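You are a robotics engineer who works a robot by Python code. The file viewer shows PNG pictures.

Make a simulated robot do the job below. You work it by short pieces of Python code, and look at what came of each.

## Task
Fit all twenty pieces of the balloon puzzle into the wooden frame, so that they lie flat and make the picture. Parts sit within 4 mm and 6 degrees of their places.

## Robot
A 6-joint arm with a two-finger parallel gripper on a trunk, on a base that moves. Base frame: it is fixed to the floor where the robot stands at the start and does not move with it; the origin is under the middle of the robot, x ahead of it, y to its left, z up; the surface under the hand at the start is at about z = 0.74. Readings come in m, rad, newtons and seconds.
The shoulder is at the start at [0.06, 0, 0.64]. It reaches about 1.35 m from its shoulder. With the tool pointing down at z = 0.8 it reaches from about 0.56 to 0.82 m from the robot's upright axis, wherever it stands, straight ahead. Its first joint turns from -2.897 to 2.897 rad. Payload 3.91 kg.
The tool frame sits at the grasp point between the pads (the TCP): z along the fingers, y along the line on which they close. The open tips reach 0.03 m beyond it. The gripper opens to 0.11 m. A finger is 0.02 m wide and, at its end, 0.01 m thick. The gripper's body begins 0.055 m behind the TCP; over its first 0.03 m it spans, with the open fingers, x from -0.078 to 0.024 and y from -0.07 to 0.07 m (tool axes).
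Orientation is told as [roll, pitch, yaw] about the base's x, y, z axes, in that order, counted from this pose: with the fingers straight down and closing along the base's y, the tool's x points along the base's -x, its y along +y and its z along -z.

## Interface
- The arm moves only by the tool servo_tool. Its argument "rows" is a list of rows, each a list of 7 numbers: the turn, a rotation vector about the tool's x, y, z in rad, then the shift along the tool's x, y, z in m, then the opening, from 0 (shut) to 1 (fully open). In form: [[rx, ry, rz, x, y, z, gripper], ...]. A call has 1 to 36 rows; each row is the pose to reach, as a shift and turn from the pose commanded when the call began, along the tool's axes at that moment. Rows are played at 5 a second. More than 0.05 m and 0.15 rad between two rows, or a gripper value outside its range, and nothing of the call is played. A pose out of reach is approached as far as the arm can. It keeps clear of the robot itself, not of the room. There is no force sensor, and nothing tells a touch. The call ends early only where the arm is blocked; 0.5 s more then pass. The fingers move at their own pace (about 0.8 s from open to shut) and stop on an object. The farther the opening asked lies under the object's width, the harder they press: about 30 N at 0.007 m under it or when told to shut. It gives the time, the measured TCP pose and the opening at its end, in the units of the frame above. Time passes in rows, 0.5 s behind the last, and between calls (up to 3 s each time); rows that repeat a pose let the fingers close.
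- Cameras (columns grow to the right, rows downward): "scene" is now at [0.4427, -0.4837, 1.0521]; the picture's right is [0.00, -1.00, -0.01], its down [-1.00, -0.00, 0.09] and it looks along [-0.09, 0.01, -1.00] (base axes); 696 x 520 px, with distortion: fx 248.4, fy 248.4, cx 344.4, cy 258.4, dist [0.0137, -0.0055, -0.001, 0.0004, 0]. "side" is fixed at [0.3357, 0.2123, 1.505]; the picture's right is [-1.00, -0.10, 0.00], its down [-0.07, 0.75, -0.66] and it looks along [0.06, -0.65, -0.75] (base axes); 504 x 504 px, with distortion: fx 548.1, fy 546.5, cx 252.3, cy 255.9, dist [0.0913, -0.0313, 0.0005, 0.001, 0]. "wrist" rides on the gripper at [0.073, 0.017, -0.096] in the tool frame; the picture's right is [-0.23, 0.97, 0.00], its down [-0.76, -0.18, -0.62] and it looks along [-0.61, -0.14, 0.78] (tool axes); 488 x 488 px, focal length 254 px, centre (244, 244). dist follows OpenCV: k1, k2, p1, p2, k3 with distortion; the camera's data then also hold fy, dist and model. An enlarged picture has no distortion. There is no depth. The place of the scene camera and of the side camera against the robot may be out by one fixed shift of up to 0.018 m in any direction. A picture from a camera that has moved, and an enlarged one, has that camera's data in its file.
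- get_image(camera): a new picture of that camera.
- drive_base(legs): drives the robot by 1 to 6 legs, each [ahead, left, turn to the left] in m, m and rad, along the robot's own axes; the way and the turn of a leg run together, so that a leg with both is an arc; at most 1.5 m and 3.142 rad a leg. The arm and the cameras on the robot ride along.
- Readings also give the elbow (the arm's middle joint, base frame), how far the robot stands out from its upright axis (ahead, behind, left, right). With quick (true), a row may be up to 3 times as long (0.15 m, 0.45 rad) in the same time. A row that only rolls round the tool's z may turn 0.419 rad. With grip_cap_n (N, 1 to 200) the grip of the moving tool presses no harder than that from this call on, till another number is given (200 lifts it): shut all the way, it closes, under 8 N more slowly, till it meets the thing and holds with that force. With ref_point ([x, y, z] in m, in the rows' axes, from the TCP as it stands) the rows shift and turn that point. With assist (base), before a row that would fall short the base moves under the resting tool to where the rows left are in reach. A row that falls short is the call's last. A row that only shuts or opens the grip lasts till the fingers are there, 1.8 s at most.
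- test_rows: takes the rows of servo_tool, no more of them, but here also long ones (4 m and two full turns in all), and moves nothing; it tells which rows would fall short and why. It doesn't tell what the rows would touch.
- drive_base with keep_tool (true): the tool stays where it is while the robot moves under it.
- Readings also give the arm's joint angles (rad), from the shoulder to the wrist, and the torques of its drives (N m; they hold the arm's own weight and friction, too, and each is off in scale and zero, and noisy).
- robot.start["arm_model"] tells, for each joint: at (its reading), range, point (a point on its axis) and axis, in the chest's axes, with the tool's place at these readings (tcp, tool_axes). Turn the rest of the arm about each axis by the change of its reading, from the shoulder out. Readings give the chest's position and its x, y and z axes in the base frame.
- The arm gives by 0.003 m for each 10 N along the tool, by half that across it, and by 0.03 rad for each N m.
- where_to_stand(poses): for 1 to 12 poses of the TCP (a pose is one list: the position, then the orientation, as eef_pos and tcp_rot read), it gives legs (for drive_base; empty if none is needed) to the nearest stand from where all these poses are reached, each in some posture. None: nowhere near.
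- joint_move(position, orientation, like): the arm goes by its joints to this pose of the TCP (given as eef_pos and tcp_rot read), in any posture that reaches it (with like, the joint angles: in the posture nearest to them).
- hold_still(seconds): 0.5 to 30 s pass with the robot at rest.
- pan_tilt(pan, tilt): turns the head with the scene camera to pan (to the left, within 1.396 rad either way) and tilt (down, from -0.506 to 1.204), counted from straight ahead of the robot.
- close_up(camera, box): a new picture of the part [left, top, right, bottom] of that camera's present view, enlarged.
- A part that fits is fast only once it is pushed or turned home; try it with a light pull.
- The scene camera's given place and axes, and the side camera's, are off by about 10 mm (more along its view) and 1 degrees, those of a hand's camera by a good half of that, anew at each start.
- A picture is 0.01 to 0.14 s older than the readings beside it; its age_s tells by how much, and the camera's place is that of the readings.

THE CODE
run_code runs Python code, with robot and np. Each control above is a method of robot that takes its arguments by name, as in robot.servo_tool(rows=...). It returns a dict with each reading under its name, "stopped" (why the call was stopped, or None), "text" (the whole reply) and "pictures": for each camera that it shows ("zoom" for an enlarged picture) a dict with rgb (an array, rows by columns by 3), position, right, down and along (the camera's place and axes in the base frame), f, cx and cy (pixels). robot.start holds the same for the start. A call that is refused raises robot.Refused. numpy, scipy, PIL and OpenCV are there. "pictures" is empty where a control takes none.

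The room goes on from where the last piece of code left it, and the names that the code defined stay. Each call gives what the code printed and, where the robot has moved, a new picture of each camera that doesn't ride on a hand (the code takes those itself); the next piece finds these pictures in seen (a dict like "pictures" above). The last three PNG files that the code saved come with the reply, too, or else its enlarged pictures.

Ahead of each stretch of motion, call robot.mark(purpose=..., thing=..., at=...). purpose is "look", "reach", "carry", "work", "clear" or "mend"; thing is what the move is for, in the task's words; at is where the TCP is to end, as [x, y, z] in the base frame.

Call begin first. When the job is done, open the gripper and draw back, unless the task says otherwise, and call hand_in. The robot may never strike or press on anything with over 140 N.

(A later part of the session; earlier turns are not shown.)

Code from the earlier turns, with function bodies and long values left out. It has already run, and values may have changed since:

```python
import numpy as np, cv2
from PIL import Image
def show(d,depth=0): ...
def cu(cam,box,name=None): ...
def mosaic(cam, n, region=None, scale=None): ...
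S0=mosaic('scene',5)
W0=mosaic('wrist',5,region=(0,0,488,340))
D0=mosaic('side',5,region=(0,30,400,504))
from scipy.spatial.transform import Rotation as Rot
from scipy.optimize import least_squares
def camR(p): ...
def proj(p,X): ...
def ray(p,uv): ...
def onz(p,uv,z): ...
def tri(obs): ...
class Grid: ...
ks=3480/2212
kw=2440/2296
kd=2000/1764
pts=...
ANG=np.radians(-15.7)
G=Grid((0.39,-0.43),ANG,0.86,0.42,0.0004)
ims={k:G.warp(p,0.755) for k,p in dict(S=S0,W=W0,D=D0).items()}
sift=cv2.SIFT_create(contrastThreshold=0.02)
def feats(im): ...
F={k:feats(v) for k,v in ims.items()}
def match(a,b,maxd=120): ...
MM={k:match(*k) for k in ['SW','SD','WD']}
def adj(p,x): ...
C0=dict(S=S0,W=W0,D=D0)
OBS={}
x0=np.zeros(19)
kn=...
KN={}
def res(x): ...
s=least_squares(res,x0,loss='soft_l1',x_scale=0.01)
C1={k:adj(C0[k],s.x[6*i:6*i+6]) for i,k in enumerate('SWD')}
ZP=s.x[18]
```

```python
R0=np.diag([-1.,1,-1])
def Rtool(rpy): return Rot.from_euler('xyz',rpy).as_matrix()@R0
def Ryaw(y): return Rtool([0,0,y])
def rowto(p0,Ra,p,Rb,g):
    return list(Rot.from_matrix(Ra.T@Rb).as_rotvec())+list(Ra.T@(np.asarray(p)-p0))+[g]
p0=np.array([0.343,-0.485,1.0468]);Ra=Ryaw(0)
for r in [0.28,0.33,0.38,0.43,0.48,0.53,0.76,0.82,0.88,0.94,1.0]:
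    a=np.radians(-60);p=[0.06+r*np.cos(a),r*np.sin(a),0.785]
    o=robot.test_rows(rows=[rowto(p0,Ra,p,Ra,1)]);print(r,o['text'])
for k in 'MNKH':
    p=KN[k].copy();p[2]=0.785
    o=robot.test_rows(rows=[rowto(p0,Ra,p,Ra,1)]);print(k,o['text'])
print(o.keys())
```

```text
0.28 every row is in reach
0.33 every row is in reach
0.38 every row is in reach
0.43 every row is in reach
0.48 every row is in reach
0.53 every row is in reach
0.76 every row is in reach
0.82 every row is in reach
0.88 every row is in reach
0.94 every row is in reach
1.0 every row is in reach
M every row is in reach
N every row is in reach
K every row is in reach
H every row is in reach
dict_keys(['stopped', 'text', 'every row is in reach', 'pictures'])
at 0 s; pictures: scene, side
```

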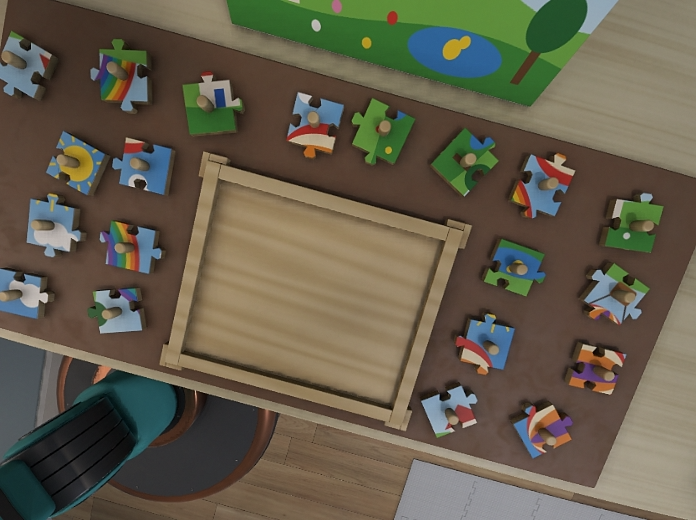

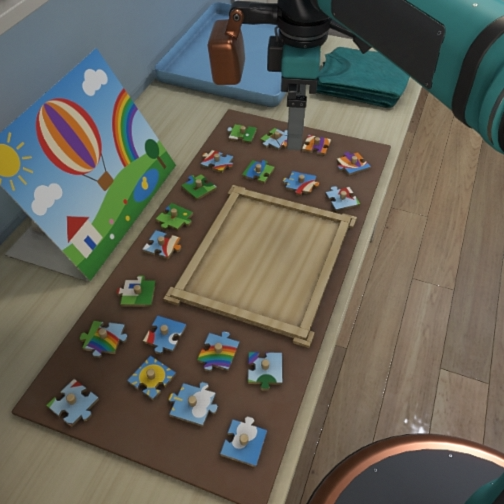

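```python
def facemask(im):
    hsv=cv2.cvtColor(im,cv2.COLOR_RGB2HSV).astype(int);h,s,v=hsv[...,0],hsv[...,1],hsv[...,2]
    brown=((h<28)|(h>170))&(v<125)
    return ~brown&(v>45)
def patchmatch(pa,pb,z,centres,res=0.00025,hw=14):
    A=[];B=[]
    for c in centres:
        g=Grid(c,ANG,0.1,0.1,res); ia=g.warp(pa,z); ib=g.warp(pb,z)
        fa=cv2.GaussianBlur(ia,(0,0),1.0).astype(np.float32);fb=cv2.GaussianBlur(ib,(0,0),1.0).astype(np.float32)
        m=cv2.erode(facemask(ia).astype(np.uint8),np.ones((9,9),np.uint8))
        for p in (pa,pb):
            for zz in np.linspace(z,z+0.02,5):
                q=g.uv(onz(p,proj(p,[c[0],c[1],zz]),z)); cv2.circle(m,(int(q[0]),int(q[1])),int(0.013/res),0,-1)
        if m.sum()==0: continue
        cs=cv2.goodFeaturesToTrack(cv2.cvtColor(ia,cv2.COLOR_RGB2GRAY),20,0.02,12,mask=m,blockSize=9)
        if cs is None: continue
        for u,v in cs[:,0].astype(int):
            S=10
            if min(u,v)<hw+S or max(u,v)>=g.W-hw-S: continue
            t=fa[v-hw:v+hw+1,u-hw:u+hw+1]; r=cv2.matchTemplate(fb[v-hw-S:v+hw+S+1,u-hw-S:u+hw+S+1],t,cv2.TM_CCOEFF_NORMED)
            _,mx,_,(i,j)=cv2.minMaxLoc(r)
            if mx<0.96 or min(i,j)==0 or max(i,j)==2*S: continue
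            P=r[j-1:j+2,i-1:i+2].astype(float)
            gx=np.array([(P[1,2]-P[1,0])/2,(P[2,1]-P[0,1])/2]);Hs=np.array([[P[1,2]+P[1,0]-2*P[1,1],(P[2,2]+P[0,0]-P[0,2]-P[2,0])/4],[0,P[2,1]+P[0,1]-2*P[1,1]]]);Hs[1,0]=Hs[0,1]
            ev=np.linalg.eigvalsh(-Hs)
            if ev[0]<0.15*ev[1] : continue
            d=-np.linalg.solve(Hs,gx)
            A.append(np.r_[g.xy([u,v]),z]);B.append(np.r_[g.xy([u+i-S+d[0],v+j-S+d[1]]),z])
    return proj(pa,np.array(A)),proj(pb,np.array(B))
for it in range(2):
    for k in ['SW','SD','WD']:
        OBS[k]=patchmatch(C1[k[0]],C1[k[1]],ZP,list(KN.values()));print(k,len(OBS[k][0]))
    s=least_squares(res,s.x,loss='soft_l1',x_scale=0.01);print(s.x.round(4),np.abs(s.fun[:-19]).mean())
    C1={k:adj(C0[k],s.x[6*i:6*i+6]) for i,k in enumerate('SWD')};ZP=s.x[18]
    for k,(a,c) in kn.items():
        KN[k]=tri([(C1['S'],np.array(a)*ks),(C1['D'],np.array(c)*kd)])
print({k:v.round(4).tolist() for k,v in KN.items()})
for k,(a,b,c) in pts.items():
    o=[(C1['S'],np.array(a)*ks),(C1['D'],np.array(c)*kd)]+([(C1['W'],np.array(b)*kw)] if b else [])
    print(k,tri(o).round(4))
print('mat',tri([(C1['S'],np.array((1885,1548))*ks),(C1['D'],np.array((1717,513))*kd)]))
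```

```text
SW 69
SD 76
WD 64
[ 9.7e-03  8.7e-03  7.2e-03  1.1e-02 -8.7e-03 -7.5e-03 -3.0e-04  3.1e-03
 -3.0e-03 -1.4e-03  1.1e-03 -1.1e-03  1.0e-04  5.4e-03  6.4e-03  3.8e-03
 -2.4e-03  8.3e-03  7.6e-01] 0.1327704927842352
SW 70
SD 80
WD 63
[ 9.700e-03  8.700e-03  7.100e-03  1.100e-02 -8.600e-03 -7.400e-03
 -3.000e-04  2.900e-03 -3.000e-03 -1.400e-03  1.100e-03 -1.100e-03
  1.000e-04  5.400e-03  6.400e-03  3.900e-03 -2.400e-03  8.300e-03
  7.601e-01] 0.13208122482777998
{'A': [0.6356, -0.1329, 0.7726], 'B': [0.6234, -0.246, 0.7724], 'C': [0.5904, -0.3382, 0.7722], 'D': [0.5748, -0.4534, 0.7721], 'E': [0.5657, -0.5286, 0.772], 'F': [0.5332, -0.619, 0.77], 'G': [0.5086, -0.7053, 0.7702], 'H': [0.4648, -0.8103, 0.7687], 'I': [0.5306, -0.183, 0.7729], 'J': [0.5274, -0.2625, 0.7728], 'K': [0.4612, -0.1463, 0.7728], 'L': [0.4365, -0.2385, 0.7728], 'M': [0.3801, -0.0982, 0.7727], 'N': [0.3609, -0.2173, 0.7724], 'O': [0.4171, -0.6791, 0.7724], 'P': [0.3875, -0.799, 0.7693], 'Q': [0.326, -0.655, 0.772], 'R': [0.298, -0.7838, 0.772], 'S': [0.2417, -0.6142, 0.7726], 'T': [0.2182, -0.7269, 0.7722]}
FLi [ 0.5144 -0.3482  0.762 ]
FRi [ 0.4487 -0.5999  0.7583]
NRi [ 0.2452 -0.5446  0.7582]
NLi [ 0.3118 -0.2929  0.7644]
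mat [ 0.13452069 -0.80634984  0.75003691]
at 0 s; pictures: none, as the robot has not moved
```

```python
def sheet(tiles,n):
    h,w=tiles[0].shape[:2];rows=int(np.ceil(len(tiles)/n));o=np.zeros((rows*h,n*w,3),np.uint8)
    for i,t in enumerate(tiles): o[i//n*h:(i//n+1)*h,i%n*w:(i%n+1)*w]=t
    return o
def lab(im,t,pos=(5,25)):
    im=np.ascontiguousarray(im);cv2.putText(im,t,pos,cv2.FONT_HERSHEY_SIMPLEX,0.8,(255,255,255),2);return im
T=[]
for k in KN:
    g=Grid(KN[k],ANG,0.09,0.09,0.00025)
    T.append(lab(g.warp(C1['D' if k in 'AM' else 'S'],ZP),k))
Image.fromarray(sheet(T,5)).save('o.png')
```

```text
at 0 s; pictures: o.png
```

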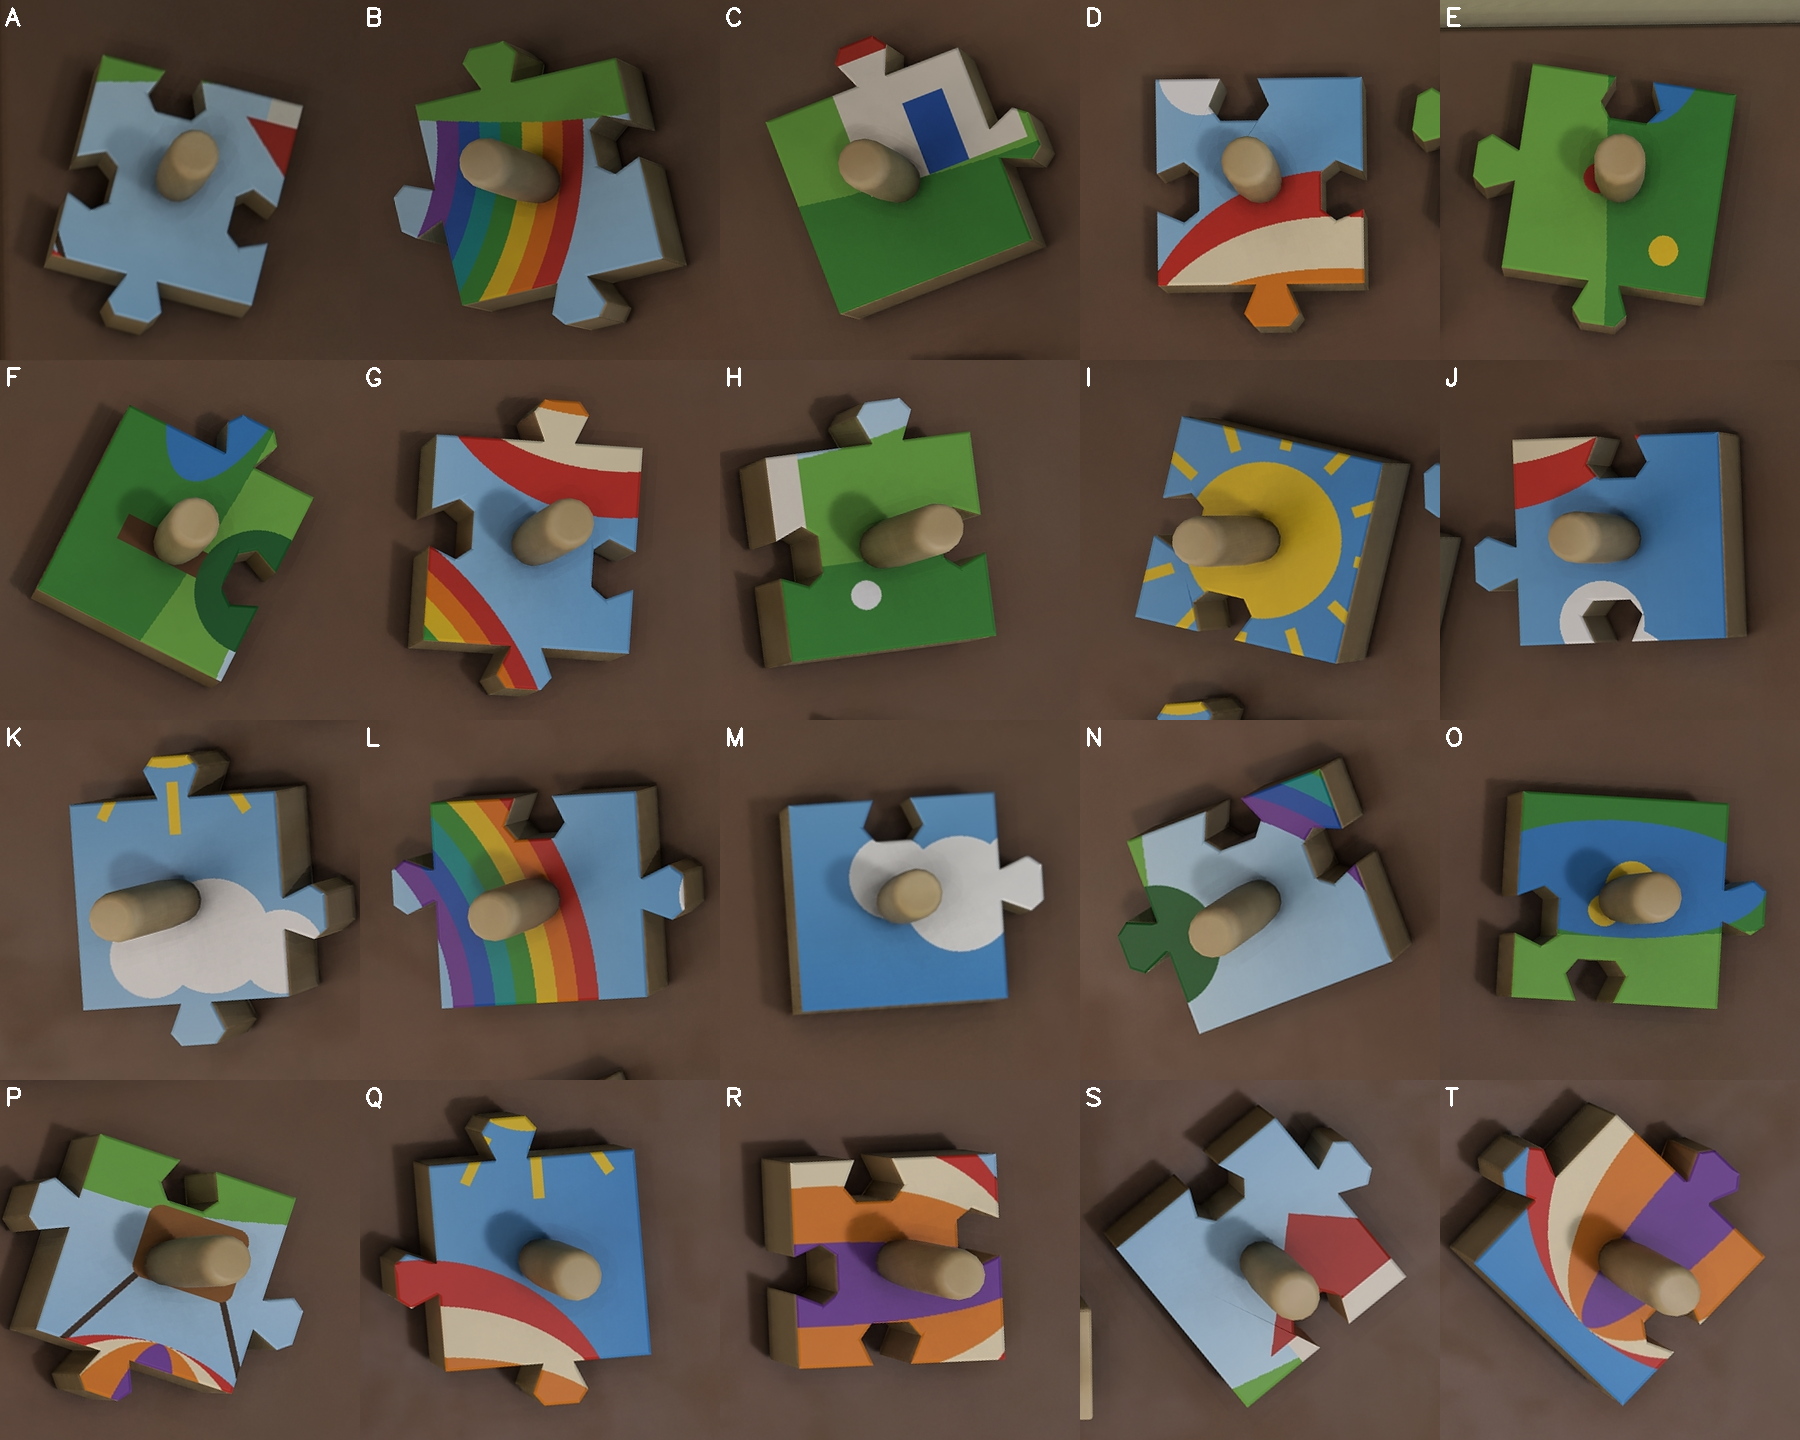

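View /workdir/runs/start0/o.png

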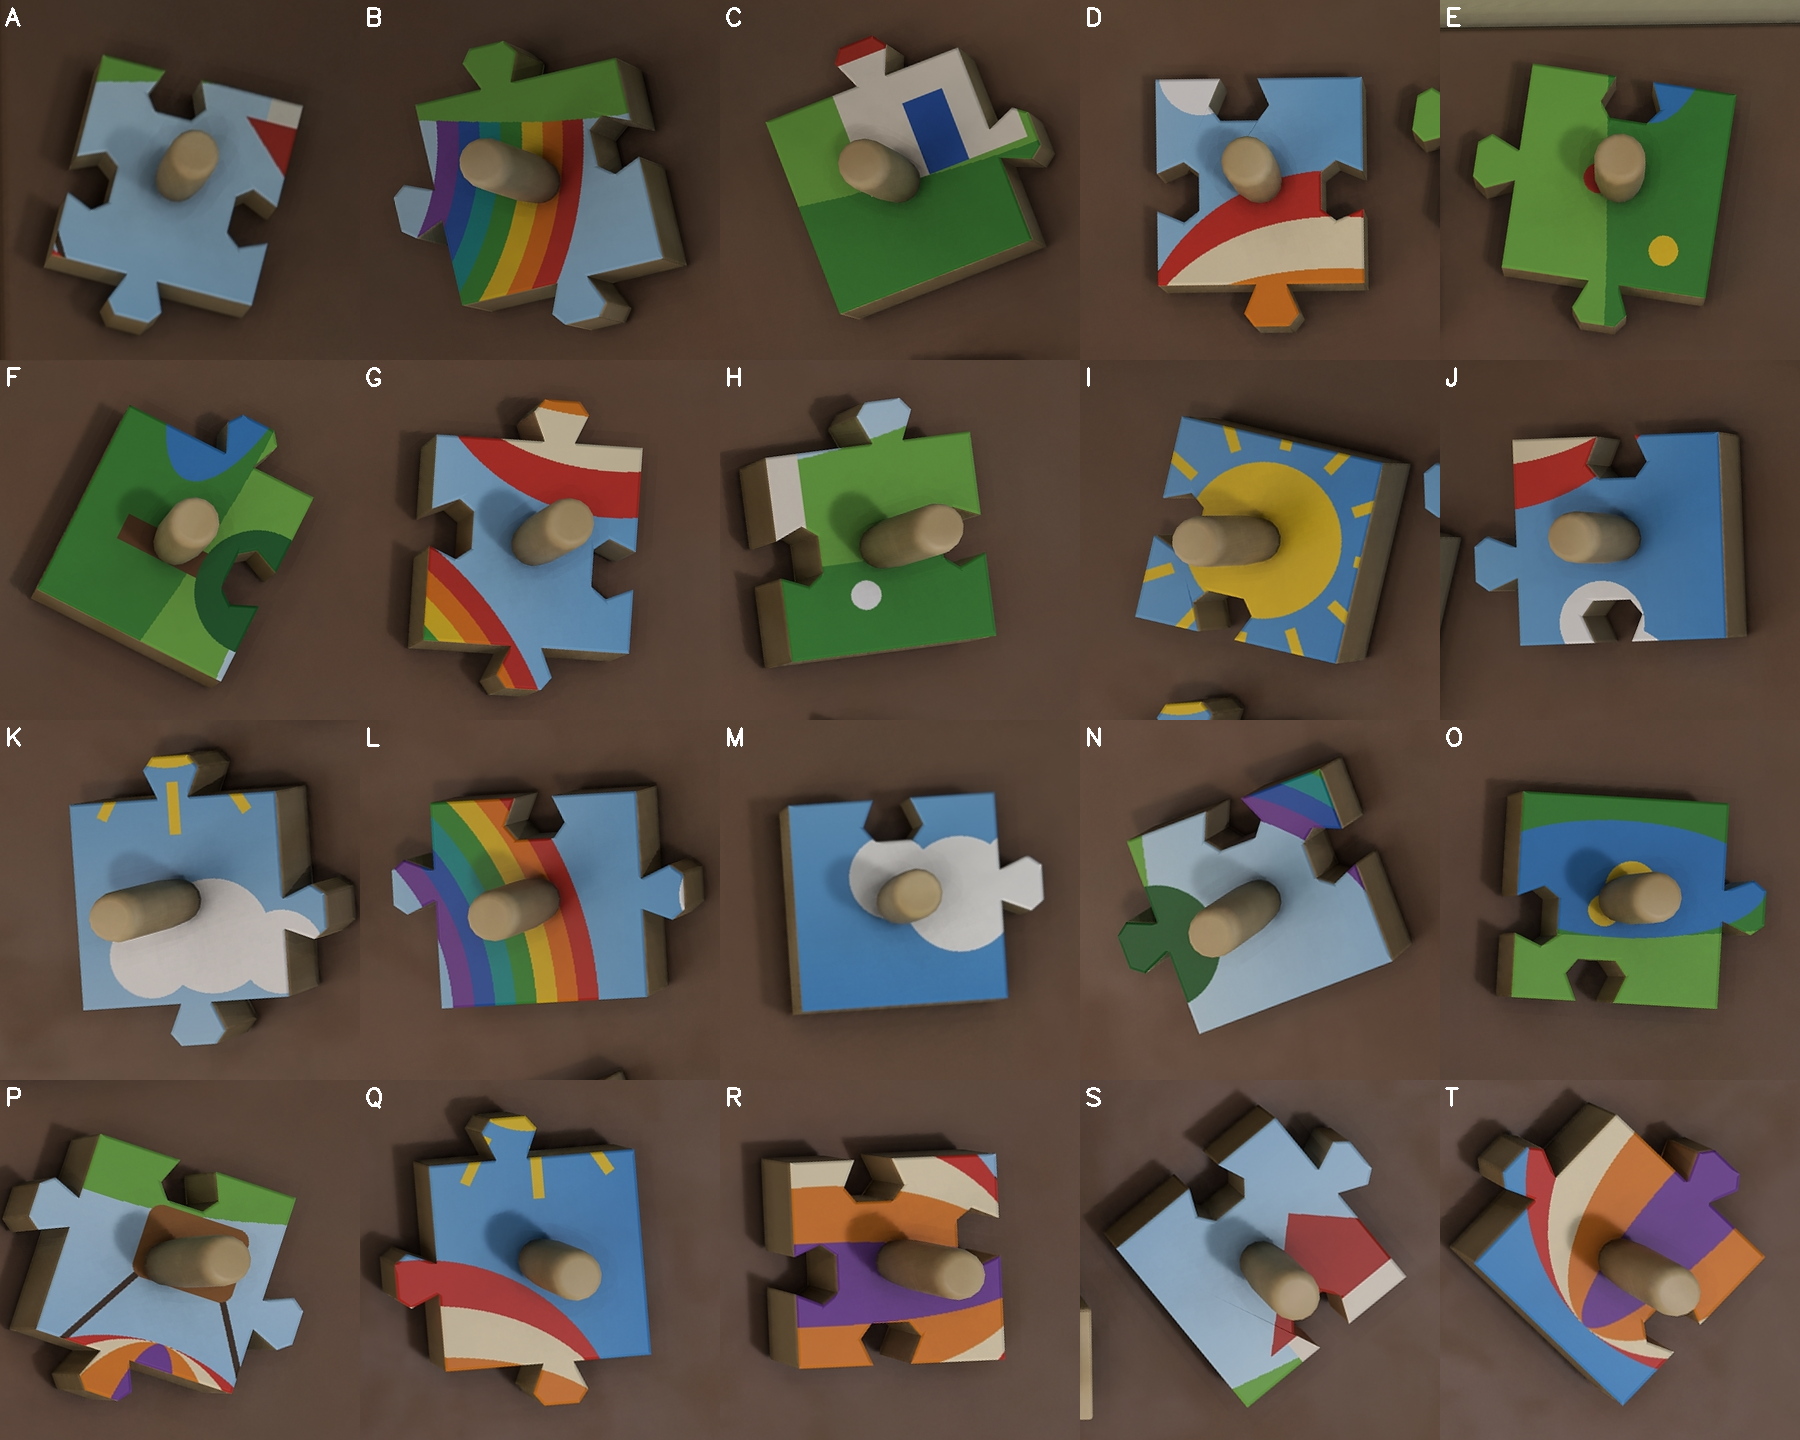

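```python
from scipy.ndimage import map_coordinates, gaussian_filter1d
LAY=['IQTJM','KDRGL','SAPBN','CHEOF']
RC={k:(r,c) for r,row in enumerate(LAY) for c,k in enumerate(row)}
# edges: top,right,bottom,left ; 1 tab, -1 socket, 0 flat
ED=dict(A=(1,-1,-1,-1),B=(1,1,1,-1),C=(1,1,0,0),D=(-1,1,-1,-1),E=(1,-1,0,1),F=(-1,0,0,1),G=(-1,1,-1,1),H=(1,-1,0,-1),I=(0,-1,-1,0),J=(0,-1,1,-1),K=(1,1,1,0),L=(1,0,1,-1),M=(0,0,-1,1),N=(-1,0,1,-1),O=(-1,-1,0,1),P=(1,1,-1,1),Q=(0,1,1,1),R=(-1,-1,-1,-1),S=(-1,1,-1,0),T=(0,1,1,-1))
TH0=dict(A=166,B=193,C=21,D=-89.5,E=81.5,F=-116,G=-93.5,H=7,I=-103,J=-88,K=4,L=-87,M=183.5,N=-70,O=176.5,P=162,Q=-85.5,R=92.5,S=39,T=134)
# piece frame: x = picture up, y = picture left
SH=np.array([0.02575, 0.00375,0.0066,0.0072,0.0041,0.0105, 0.0049,0.0075,0.0065,0.0047,0.0105])
OFF={k:np.zeros(4) for k in ED}
def outline(k,sh=None,off=None):
    sh=SH if sh is None else sh; off=OFF[k] if off is None else off
    a=sh[0];P=[];E=[]
    for e,(n,t) in enumerate([((1,0),(0,-1)),((0,-1),(-1,0)),((-1,0),(0,1)),((0,1),(1,0))]):
        n=np.array(n);t=np.array(t);P.append(a*n-a*t);E.append(e)
        s=ED[k][e]
        if s:
            w0,w1,h1,w2,h2=sh[1:6] if s>0 else sh[6:11]
            for w,h in [(-w0,0),(-w1,h1),(-w2,h2),(w2,h2),(w1,h1),(w0,0)]:
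                P.append((a+s*h)*n+(off[e]+w)*t);E.append(e)
    return np.array(P)  # clockwise seen from above
def R2(a): return np.array([[np.cos(a),-np.sin(a)],[np.sin(a),np.cos(a)]])
def samp_idx(P,step=0.001,margin=0.0008):
    I=[];Tt=[]
    for i in range(len(P)):
        L=np.linalg.norm(P[(i+1)%len(P)]-P[i]);n=max(1,int((L-2*margin)/step)+1)
        for s in (np.linspace(margin,L-margin,n) if n>1 else [L/2]): I.append(i);Tt.append(s/L)
    return np.array(I),np.array(Tt)
def samp(P,I,Tt):
    A=P[I];B=P[(I+1)%len(P)];d=B-A;d/=np.linalg.norm(d,axis=1,keepdims=True)
    return A+(B-A)*Tt[:,None],np.c_[-d[:,1],d[:,0]]
def place(pose,Q):  # pose x,y,z,yaw
    return np.c_[Q@R2(pose[3]).T+pose[:2],np.full(len(Q),pose[2])]
def knobmask(p,pose,X,rk=0.0082,hk=0.016):
    # true where the sight line from X to the camera misses the knob
    c=np.asarray(p['position']);d=c-X;ok=np.ones(len(X),bool)
    for h in np.linspace(0,hk,6):
        q=X+d*((pose[2]+h-X[:,2])/d[:,2])[:,None];ok&=np.linalg.norm(q[:,:2]-pose[:2],axis=1)>rk
    return ok
def findedges(p,X,N,rng,step=0.00005,sig=0.00012,minstr=12):
    # along 3D normals N (outwards), find the step from bright face to dark outside
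    s=np.arange(-rng-0.0006,rng+0.0006,step)
    if 'flt' not in p: p['flt']=p['rgb'].astype(np.float32)
    Tn=np.cross(N,[0,0,1.]);prof=0;H,W=p['rgb'].shape[:2];ok=np.ones(len(X),bool)
    for o in (-0.0003,0,0.0003):
        uv=proj(p,X[:,None]+o*Tn[:,None]+s[None,:,None]*N[:,None])
        ok&=((uv[...,0]>1)&(uv[...,0]<W-2)&(uv[...,1]>1)&(uv[...,1]<H-2)).all(1)
        prof=prof+cv2.remap(p['flt'],uv[...,0].astype(np.float32),uv[...,1].astype(np.float32),cv2.INTER_LINEAR)/3
    g=gaussian_filter1d(prof,sig/step,axis=1,order=1)*(sig/step)*2.5
    mag=np.linalg.norm(g,axis=2);m=int(0.0004/step)
    vin=np.roll(prof,m,1);vout=np.roll(prof,-m,1)
    good=(vout.max(2)<vin.max(2)+5)&(vout.max(2)<125)&(vout[...,0]>vout[...,1]*0.85-6)
    sc=mag*good*(np.abs(s)<=rng)*(1-0.3*np.abs(s)/rng)
    j=sc.argmax(1).clip(1,len(s)-2);i=np.arange(len(X))
    a,b,c=mag[i,j-1],mag[i,j],mag[i,j+1];den=a+c-2*b
    dj=np.where(den<-1e-6,(a-c)/(2*np.minimum(den,-1e-6)),0).clip(-1,1)
    d=s[j]+dj*step; ok&=(sc[i,j]>minstr)
    return d,ok
PO={k:np.r_[KN[k][:2],ZP,ANG+np.radians(TH0[k])] for k in ED}
def gather(k,cams,rng):
    P=outline(k);I,Tt=samp_idx(P);Q,N=samp(P,I,Tt);X=place(PO[k],Q);N3=np.c_[N@R2(PO[k][3]).T,np.zeros(len(N))];out=[]
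    for p in cams:
        d,ok=findedges(p,X,N3,rng);ok&=knobmask(p,PO[k],X)
        out.append((I[ok],Tt[ok],(X+d[:,None]*N3)[ok],np.full(ok.sum(),1.0)))
    return [np.concatenate(z) for z in zip(*out)]
def rs(k,dat,pose,sh,off):
    Q,N=samp(outline(k,sh,off),dat[0],dat[1]);return (((dat[2][:,:2]-pose[:2])@R2(pose[3])-Q)*N).sum(1)
CAMS={k:[C1['S'],C1['D']]+([C1['W']] if k in 'DEFHOPQRSLN' else []) for k in ED}
for k in ED:
    # coarse pose on the square's corners, then coarse tab offsets by search
    for rng in (0.004,0.002,0.001):
        dat=gather(k,CAMS[k],rng);Q,_=samp(outline(k),dat[0],dat[1]);sel=(np.abs(Q).min(1)>0.012)&(np.abs(np.abs(Q).max(1)-SH[0])<1e-5);dat=[d[sel] for d in dat]
        r=least_squares(lambda x:rs(k,dat,np.r_[x[:2],ZP,x[2]],SH,OFF[k])/0.0002,PO[k][[0,1,3]],loss='cauchy',x_scale=[1e-3,1e-3,.03]);PO[k][[0,1,3]]=r.x
    for e in range(4):
        if not ED[k][e]: continue
        best=[]
        for o in np.arange(-0.008,0.0081,0.0005):
            OFF[k][e]=o;dat=gather(k,CAMS[k][:2],0.0005);best.append((len(dat[0]),o))
        OFF[k][e]=max(best)[1]
    print(k,PO[k].round(4),(OFF[k]*1000).round(1))
```

```text
A [ 0.6359 -0.1321  0.7601  2.6179] [ 3. -5. -5.  5.]
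B [ 0.6232 -0.2456  0.7601  3.0983] [-2.  0. -5. -5.]
C [ 0.5904 -0.3378  0.7601  0.0958] [2.  0.5 0.  0. ]
D [ 0.5746 -0.4532  0.7601 -1.8327] [ 3. -2. -2. -5.]
E [ 0.5657 -0.5282  0.7601  1.1475] [0. 0. 0. 0.]
F [ 0.533  -0.6176  0.7601 -2.3148] [0. 0. 0. 5.]
G [ 0.5082 -0.7032  0.7601 -1.9099] [5.5 0.  2.  5. ]
H [ 0.3725 -1.4187  0.7601 -0.149 ] [8. 8. 0. 8.]
I [ 0.5308 -0.1827  0.7601 -2.0741] [0. 5. 0. 0.]
J [ 0.5278 -0.2623  0.7601 -1.8072] [ 0.  3. -5.  0.]
K [ 0.4612 -0.146   0.7601 -0.2063] [ 0.  5. -2.  0.]
L [ 0.4367 -0.2381  0.7601 -1.7878] [0. 0. 5. 0.]
M [ 0.3799 -0.0976  0.7601  2.9348] [ 0.  0.  0. -2.]
N [ 0.3608 -0.217   0.7601 -1.4844] [-5.  0.  0.  0.]
O [ 0.4171 -0.679   0.7601  2.809 ] [ 5. -5.  0.  0.]
P [ 0.3876 -0.7952  0.7601  2.5498] [5. 5. 0. 5.]
Q [ 0.3261 -0.6548  0.7601 -1.762 ] [ 0. -2. -3. -5.]
R [ 0.298  -0.783   0.7601  1.3415] [-3.  -5.  -5.5  3. ]
S [ 0.2411 -0.6142  0.7601  0.4145] [ 3. -5. -2.  0.]
T [ 0.2184 -0.7267  0.7601  2.1035] [0. 0. 3. 2.]
at 0 s; pictures: none, as the robot has not moved
```

```python
for rng in (0.001,0.0006,0.0005):
    DAT={k:gather(k,CAMS[k],rng) for k in ED}
    for it in range(2):
        for k in ED:
            r=least_squares(lambda x:np.r_[rs(k,DAT[k],np.r_[x[:2],ZP,x[2]],SH,x[3:])/0.00015,x[3:]*10],np.r_[PO[k][[0,1,3]],OFF[k]],loss='cauchy',x_scale=[1e-3,1e-3,.03]+[1e-3]*4);PO[k][[0,1,3]]=r.x[:3];OFF[k]=r.x[3:]
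        r=least_squares(lambda x:np.concatenate([rs(k,DAT[k],PO[k],x,OFF[k]) for k in ED])/0.00015,SH,loss='cauchy',x_scale=1e-3);SH=r.x
    print((SH*1000).round(2),np.median(np.abs(r.fun))*0.15)
for r_,row in enumerate(LAY):
    print([ (k,(OFF[k]*1000).round(1).tolist()) for k in row])
T=[]
for k in ''.join(LAY):
    g=Grid(PO[k],PO[k][3],0.08,0.08,0.00025);im=g.warp(C1['D' if k in 'AM' else 'S'],ZP)
    cv2.polylines(im,[(g.uv(place(PO[k],outline(k)))*16).round().astype(np.int32)],True,(255,0,255),1,cv2.LINE_AA,4)
    T.append(lab(im,k))
Image.fromarray(sheet(T,5)).save('o.png')
```

```text
[25.79  3.77  6.91  7.23  4.36 10.52  4.63  7.52  6.76  4.64 10.51] 0.04042501246435265
[25.79  3.77  6.92  7.23  4.38 10.52  4.62  7.52  6.76  4.64 10.51] 0.040329895355392664
[25.79  3.78  6.92  7.23  4.37 10.53  4.62  7.52  6.76  4.64 10.51] 0.040555447759676656
[('I', [-0.0, 5.0, 0.1, 0.0]), ('Q', [-0.0, -2.5, -2.5, -5.0]), ('T', [0.0, -0.0, 2.5, 2.5]), ('J', [0.0, 2.5, -5.0, -0.0]), ('M', [0.0, -0.0, 0.0, -2.5])]
[('K', [0.0, 5.0, -2.5, 0.0]), ('D', [2.5, -2.5, -2.5, -5.0]), ('R', [-2.5, -5.0, -5.0, 2.5]), ('G', [5.0, 0.1, 2.6, 5.0]), ('L', [-0.0, -0.0, 5.0, -0.0])]
[('S', [2.5, -5.0, -2.5, 0.0]), ('A', [2.5, -5.0, -5.0, 5.0]), ('P', [5.1, 5.1, -0.0, 4.9]), ('B', [-2.5, 0.1, -5.0, -5.0]), ('N', [-5.0, 0.0, 0.0, 0.0])]
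[('C', [2.5, 0.1, 0.0, 0.0]), ('H', [0.0, 0.0, 0.0, 0.0]), ('E', [0.1, 0.0, -0.0, 0.0]), ('O', [5.0, -5.0, 0.0, 0.0]), ('F', [-0.1, 0.0, 0.0, 5.0])]
at 0 s; pictures: o.png
```

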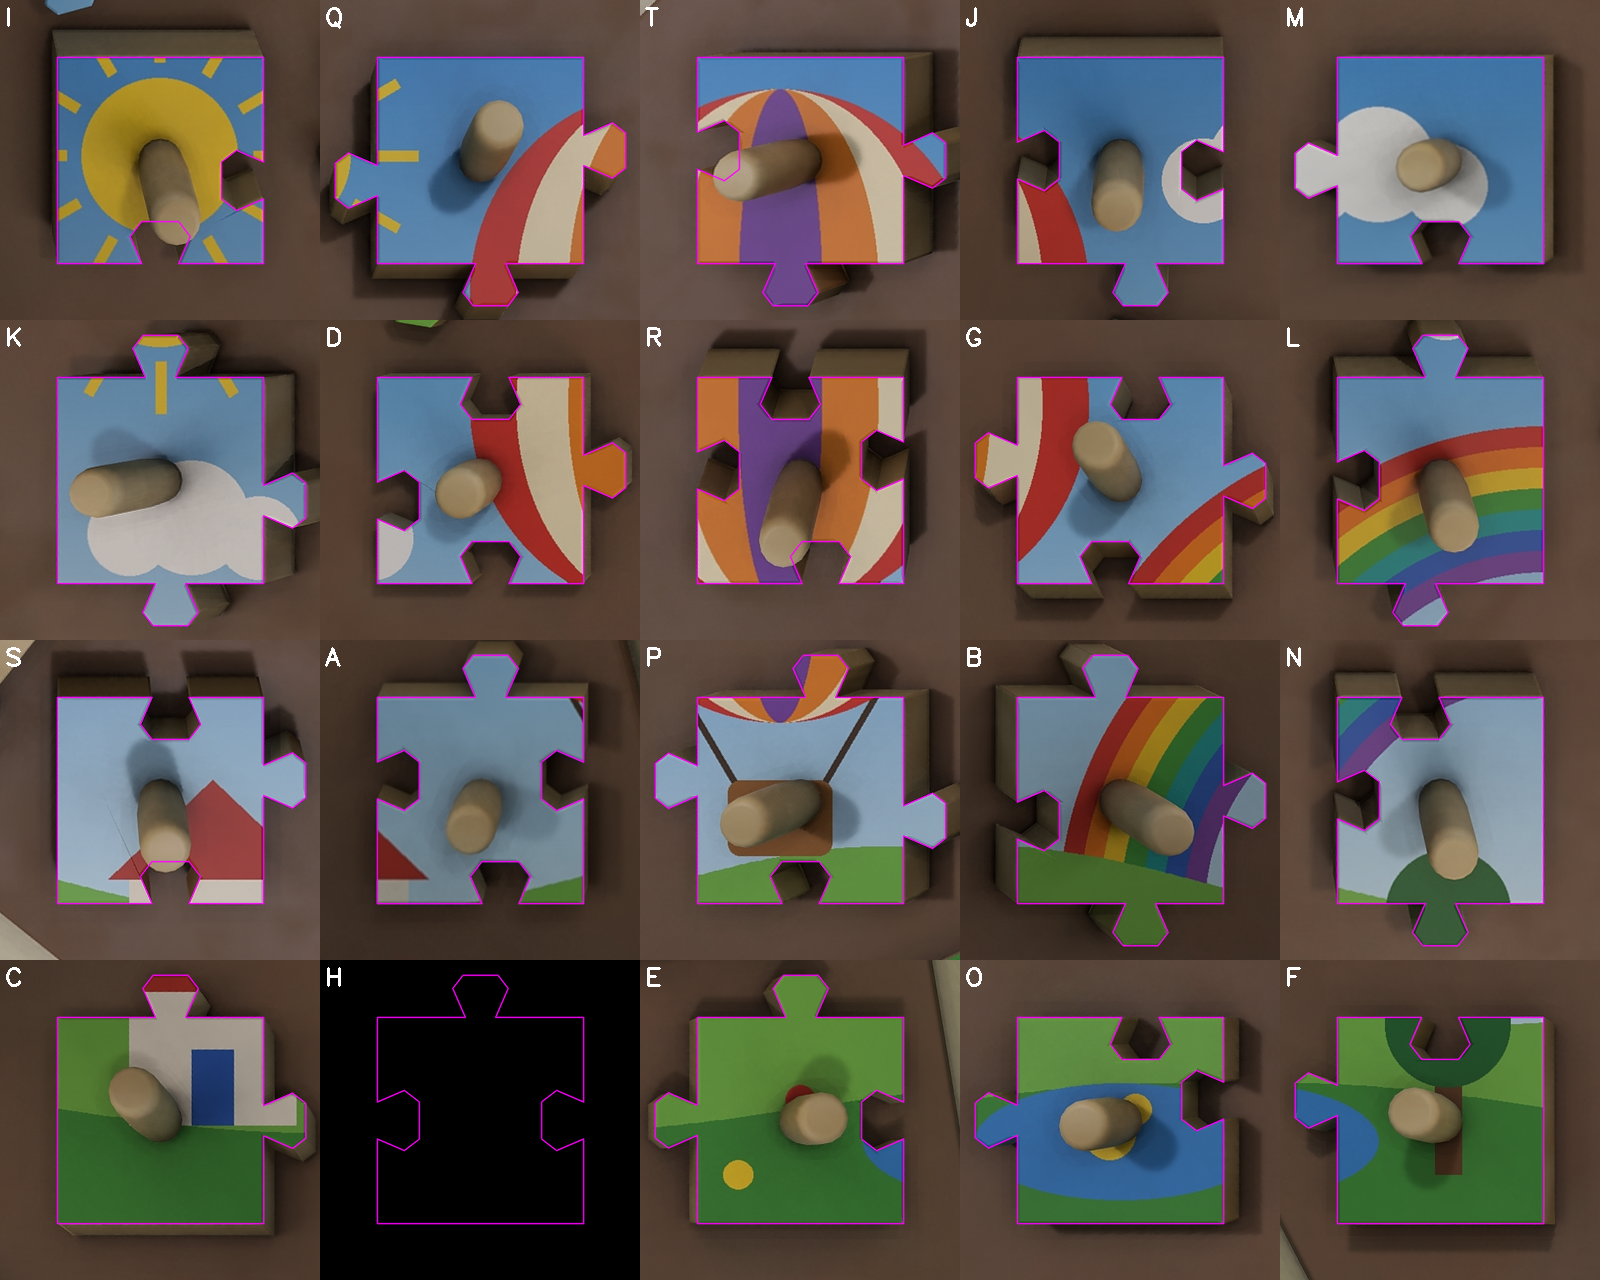

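```python
for k in ED: OFF[k]=np.round(OFF[k]/0.0025)*0.0025
OFF['H']=np.array([0.005,0,0,0]);PO['H']=np.r_[0.4648,-0.803,ZP,ANG+np.radians(7)]
def fitpiece(k,cams,rngs=(0.004,0.002,0.001,0.0005)):
    for rng in rngs:
        dat=gather(k,cams,rng)
        r=least_squares(lambda x:rs(k,dat,np.r_[x[:2],PO[k][2],x[2]],SH,OFF[k])/max(0.00015,rng/8),PO[k][[0,1,3]],loss='cauchy',x_scale=[1e-3,1e-3,.03]);PO[k][[0,1,3]]=r.x
    return len(dat[0]),np.median(np.abs(r.fun))*0.15
print(fitpiece('H',CAMS['H']),PO['H'])
T=[]
FC=[(0.5144,-0.3482),(0.4487,-0.5999),(0.2452,-0.5446),(0.3118,-0.2929)]
for c in 'SWD':
    for q in FC: T.append(Grid(q,np.radians(-14.8),0.06,0.06,0.00015).warp(C1[c],0.761))
    T.append(Grid(PO['H'],PO['H'][3],0.08,0.08,0.0002).warp(C1[c],ZP))
Image.fromarray(sheet(T,5)).save('o.png')
```

```text
(621, np.float64(0.0497328636990084)) [ 0.4645571  -0.80516739  0.76005791 -0.14536039]
at 0 s; pictures: o.png
```

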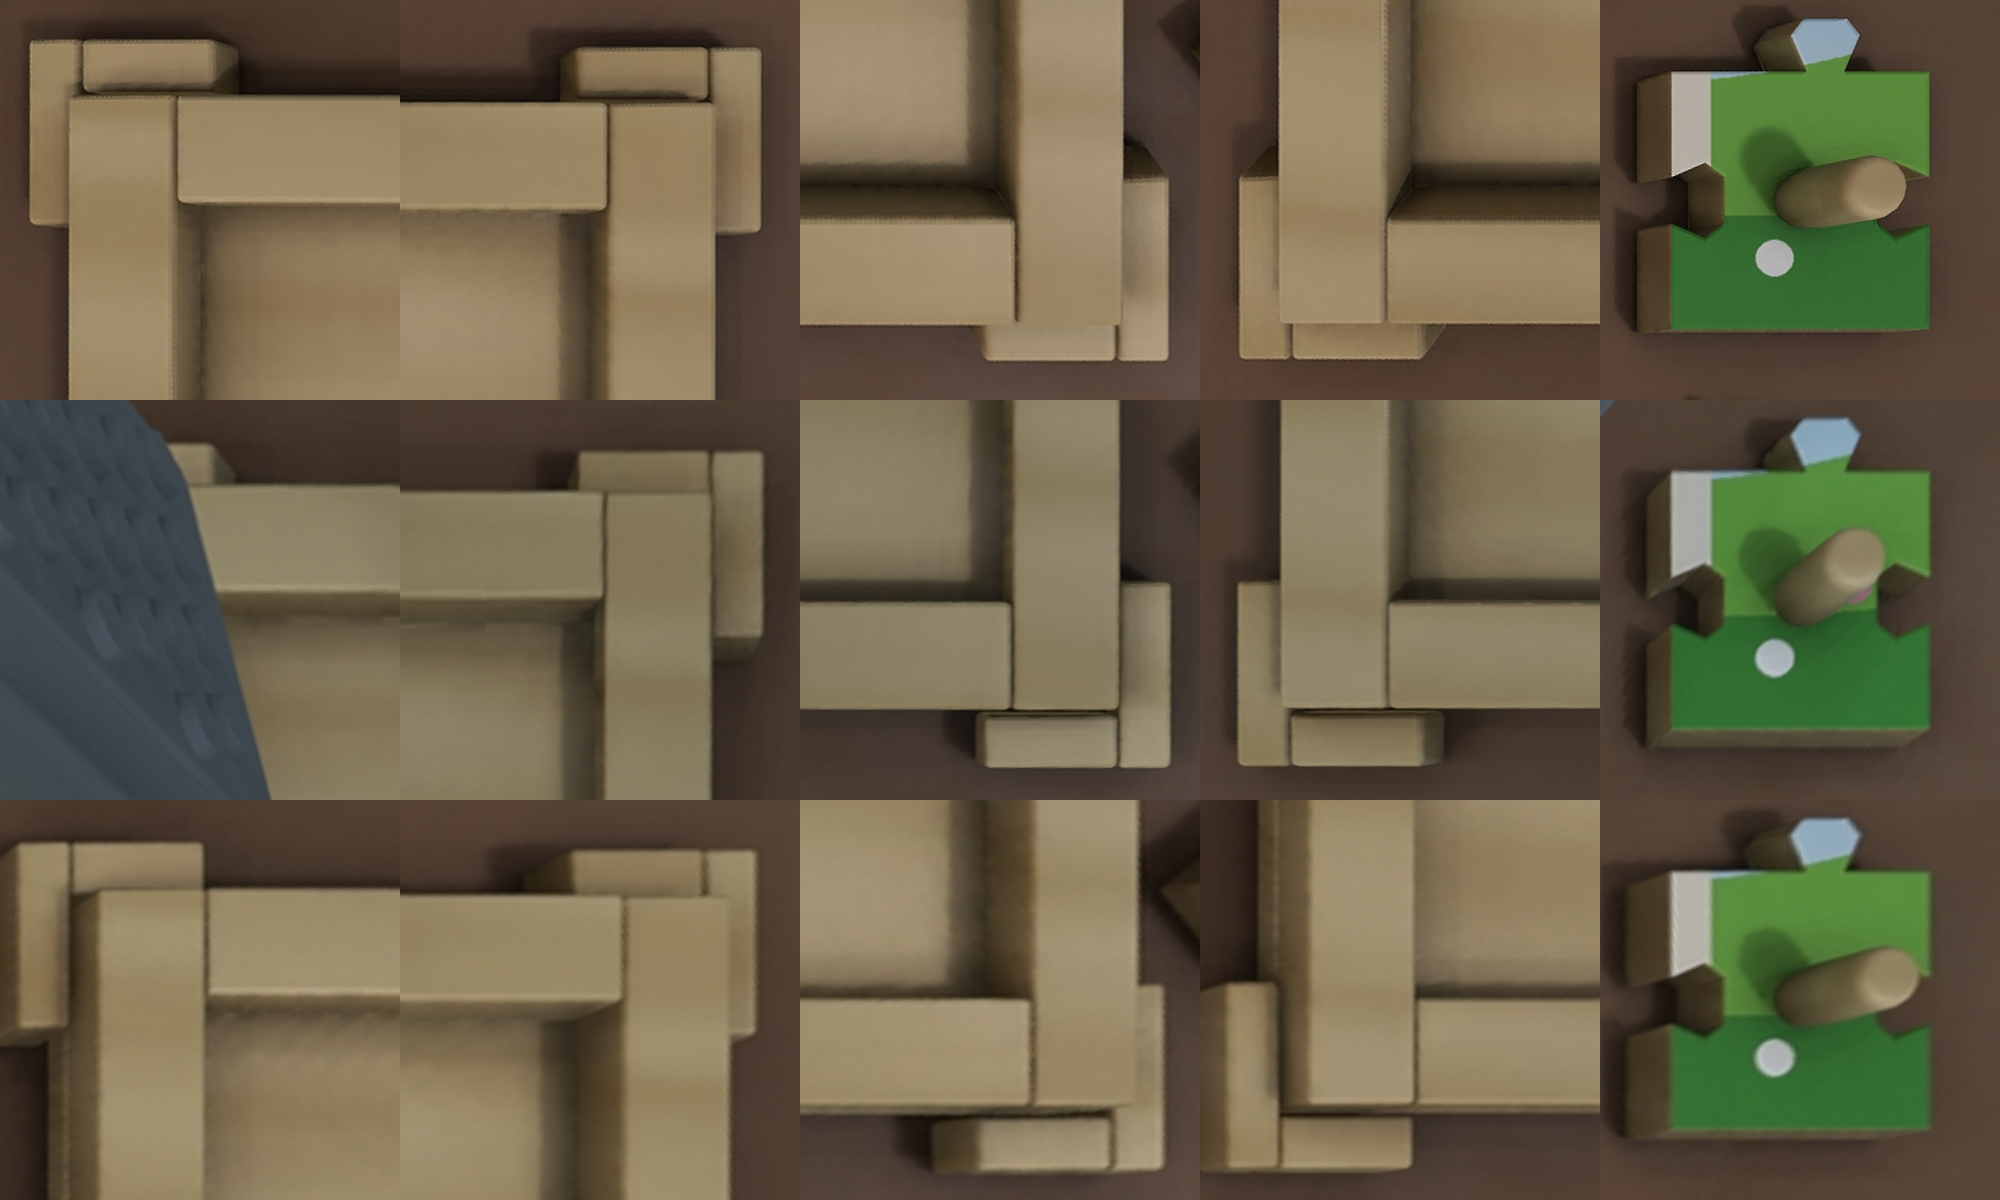

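```python
FR=np.array([0.3801,-0.4462,0.765,np.radians(-14.6)])
def profile(p,X,N,s):
    if 'flt' not in p: p['flt']=p['rgb'].astype(np.float32)
    uv=proj(p,X[:,None]+s[None,:,None]*N[:,None])
    return cv2.remap(p['flt'],uv[...,0].astype(np.float32),uv[...,1].astype(np.float32),cv2.INTER_LINEAR)
sides={'far':((1,0),0.104,0.12),'right':((0,-1),0.13,0.095),'near':((-1,0),0.104,0.12),'left':((0,1),0.13,0.095)}
s_=np.arange(-0.012,0.022,0.0001)
rows=[]
for nm,(n,d,L) in sides.items():
    n=np.array(n,float);t=np.array([n[1],-n[0]]);col=[]
    for c in 'SWD':
        Q=d*n+np.linspace(-L,L,120)[:,None]*t;X=place(FR,Q);N=np.tile(np.r_[R2(FR[3])@n,0],(120,1))
        pr=profile(C1[c],X,N,s_);col.append(lab(pr.astype(np.uint8),nm+c))
        out=[]
        for seg in (slice(20,45),slice(75,100)):
            g=gaussian_filter1d(pr[seg].mean((0,2)),1.2,order=1);pk=[(round(s_[i]*1000,1),round(float(g[i]),1)) for i in range(1,len(g)-1) if abs(g[i])>1.2 and abs(g[i])>=abs(g[i-1]) and abs(g[i])>abs(g[i+1])]
            out.append([(float(a),b) for a,b in pk])
        print(nm,c,out)
    rows.append(np.vstack(col))
Image.fromarray(np.hstack(rows)).save('o.png')
```

```text
far S [[(-2.2, -1.2), (0.3, 9.3), (1.2, -2.2), (15.5, -8.1), (16.2, -15.4), (17.3, 1.6)], [(-4.5, -1.3), (-0.6, 4.0), (-0.1, 7.5), (0.7, -2.3), (15.0, -5.9), (15.6, -18.8), (16.8, 1.2), (17.8, 1.5), (19.8, 1.4), (20.9, 1.3)]]
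far W [[(-0.0, 5.7), (1.2, -1.7), (15.8, -7.8)], [(-0.5, 5.0), (0.7, -1.7), (15.4, -7.9)]]
far D [[(-1.1, 1.3), (0.1, 6.3), (1.2, -2.5), (16.0, -11.6), (16.9, 1.3), (17.8, 1.2)], [(-0.3, 5.4), (0.7, -2.6), (15.5, -11.5), (16.4, 1.8), (17.2, 1.2)]]
right S [[(-6.4, -4.1), (-5.6, -1.6), (-2.6, -1.3), (-1.6, 2.8), (0.7, 3.8), (1.1, 5.1), (1.7, 2.7), (16.1, -3.5), (16.7, -17.3), (17.2, 1.5)], [(-6.9, -4.4), (-3.0, -1.4), (-2.0, 2.9), (0.2, 3.7), (0.8, 5.4), (1.4, 3.2), (16.2, -17.5), (16.7, 1.8)]]
right W [[(-5.5, -3.4), (-0.5, 1.8), (1.0, 7.8), (16.8, -11.1)], [(-5.9, -3.8), (-1.0, 2.3), (0.6, 7.4), (16.3, -13.1)]]
right D [[(-11.7, -2.5), (-6.1, 1.6), (0.8, 3.2), (16.3, -8.7)], [(-11.8, -2.0), (-6.5, 1.5), (0.7, 3.6), (16.0, -9.2)]]
near S [[(-6.7, -4.5), (-5.6, -1.8), (-4.2, -1.6), (-3.1, 1.7), (0.9, 2.7), (1.6, 9.3), (2.3, 5.1), (16.6, 2.8), (17.1, -18.0), (17.7, 2.5)], [(-7.2, -4.6), (-6.0, -1.7), (-4.7, -1.9), (-3.7, 1.9), (0.5, 2.3), (1.3, 9.3), (1.9, 5.3), (16.1, 3.5), (16.6, -21.1), (17.2, 1.9)]]
near W [[(-2.9, -1.2), (-1.6, -5.1), (1.7, 10.2), (2.3, 4.7), (17.5, -15.1)], [(-2.1, -5.8), (1.0, 5.7), (1.4, 7.7), (1.8, 5.3), (17.0, -18.1)]]
near D [[(-0.2, -3.4), (0.9, -1.4), (1.8, 9.3), (17.5, -6.0), (18.9, -6.5)], [(-0.8, -3.5), (0.5, -1.2), (1.4, 7.9), (16.1, 1.5), (17.1, -7.9), (18.4, -5.8)]]
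left S [[(-3.9, -1.8), (-3.3, -1.7), (-2.8, 3.2), (0.6, 4.5), (1.2, 5.3), (1.8, 1.9), (16.1, 1.6), (16.7, -23.0), (17.1, 3.2)], [(-4.2, -2.1), (-3.8, -1.5), (-3.2, 2.8), (0.2, 4.3), (0.9, 7.2), (1.5, 3.2), (15.8, 2.7), (16.2, -23.7), (16.7, 1.3)]]
left W [[(-3.5, -1.2), (-2.5, -1.5), (-1.0, 1.3), (0.6, 4.5), (1.0, 4.5), (1.6, 1.4), (16.8, -15.5)], [(-2.8, -1.2), (0.4, 3.7), (0.8, 3.3), (1.5, 1.3), (16.3, -13.3)]]
left D [[(1.6, 4.8), (17.0, -4.5), (21.7, 2.2)], [(1.2, 4.8), (16.6, -5.0), (21.2, 2.7)]]
at 0 s; pictures: o.png
```

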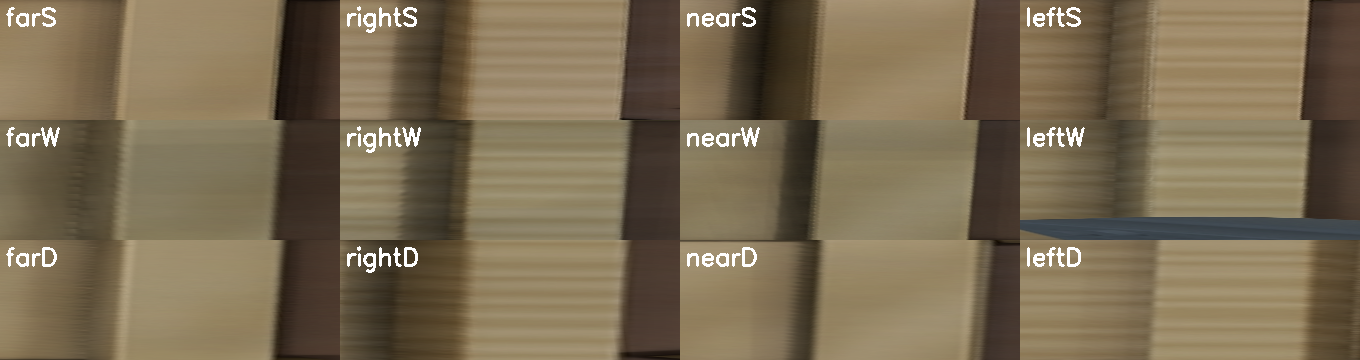

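```python
FR=np.array([0.3801,-0.4462,0.7648,np.radians(-14.6)]);FR[:2]+=R2(FR[3])@np.array([-0.00065,0]);FR[3]-=0.0037
CMD=dict(p=np.array([0.343,-0.485,1.0468]),R=Ryaw(0),g=1.0,yaw=0.0)
CAL=dict(R=np.eye(3),t=np.zeros(3))   # world = R cmd + t
LOG=[]
def w2c(p,R): return CAL['R'].T@(np.asarray(p)-CAL['t']),CAL['R'].T@R
def cmdw(): return CAL['R']@CMD['p']+CAL['t'],CAL['R']@CMD['R']
def play(poses,test=False,**kw):
    # poses: list of (world position, yaw, grip)
    rows=[]
    for p,y,g in poses:
        pc,Rc=w2c(p,Ryaw(y));rows.append([float(v) for v in rowto(CMD['p'],CMD['R'],pc,Rc,g)])
    if test: return robot.test_rows(rows=rows)['text']
    o=robot.servo_tool(rows=rows,**kw)
    CMD.update(p=pc,R=Rc,g=poses[-1][2],yaw=poses[-1][1])
    LOG.append(dict(p=pc.copy(),R=Rc.copy(),o={k:v for k,v in o.items() if k!='pictures'}))
    print('t',o['time'],'n',len(rows),'err',((np.array(o['eef_pos'])-pc)*1000).round(1),'rot',o['tcp_rot'],'open',o['opening'],'STOP '+str(o['stopped']) if o['stopped'] else '')
    return o
def smooth(s): return s*s*(3-2*s)
def timed(P,Y,Gs,vmax=0.042,wmax=0.135,ease=(2,3)):
    # resample a dense path into rows with gentle start and end
    ds=np.maximum(np.linalg.norm(np.diff(P,axis=0),axis=1)/vmax,np.abs(np.diff(Y))/wmax)+1e-9;S=np.r_[0,np.cumsum(ds)]
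    for n in range(1,37):
        w=np.minimum(1,np.minimum((np.arange(n)+0.6)/(ease[0]+0.01),((n-1-np.arange(n))+0.35)/(ease[1]+0.01)))
        if w.sum()>=S[-1]: break
    assert w.sum()>=S[-1]
    q=np.cumsum(w)/w.sum()*S[-1]
    return [(np.array([np.interp(v,S,P[:,i]) for i in range(3)]),float(np.interp(v,S,Y)),float(np.interp(v,S,Gs))) for v in q]
def line(p,y,g,**kw):
    a=cmdw()[0];s=np.linspace(0,1,200)
    return timed(a+(np.asarray(p)-a)*s[:,None],CMD['yaw']+(y-CMD['yaw'])*s,CMD['g']+(g-CMD['g'])*s,**kw)
tgt=np.r_[PO['C'][:2],0.90]
rows=line(tgt,np.radians(30),0.36);print(play(rows,test=True))
robot.mark(purpose='reach',thing='house corner piece',at=[float(v) for v in tgt])
o=play(rows);print(o['text']);print(o['pictures'].keys())
for c,p in o['pictures'].items(): print(c,p['position'],p['along'],p['right'])
```

```text
every row is in reach
t 3.5 n 11 err [-0.7  1.6  0.8] rot [0.003, 0.001, 0.525] open 0.0403 
time: 3.5
eef_pos: [0.5897, -0.3362, 0.9008]
tcp_rot: [0.003, 0.001, 0.525]
opening: 0.0403
joint angles: [0.567, 0.072, 0.0, 1.803, 0.0, 1.267, -1.093]
joint torques: [0.8, -28.63, 3.08, -20.25, 0.44, -0.53, -0.17]
elbow: [0.1336, -0.0499, 1.2288]
joints allow a turn about the tool's z of: [4.014, -1.92]
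robot x, y, heading: [-0.0008, -0.0013, 0.0]
stands out: [0.712, 0.305, 0.305, 0.402]
chest position: [0.0622, -0.0006, 0.6395]
chest axes: [[1.0, 0.0, -0.0029], [0.0, 1.0, 0.0012], [0.0029, -0.0012, 1.0]]
head pan, tilt: [0.009, 0.087]
dict_keys([])
at 4 s; pictures: scene, side
```

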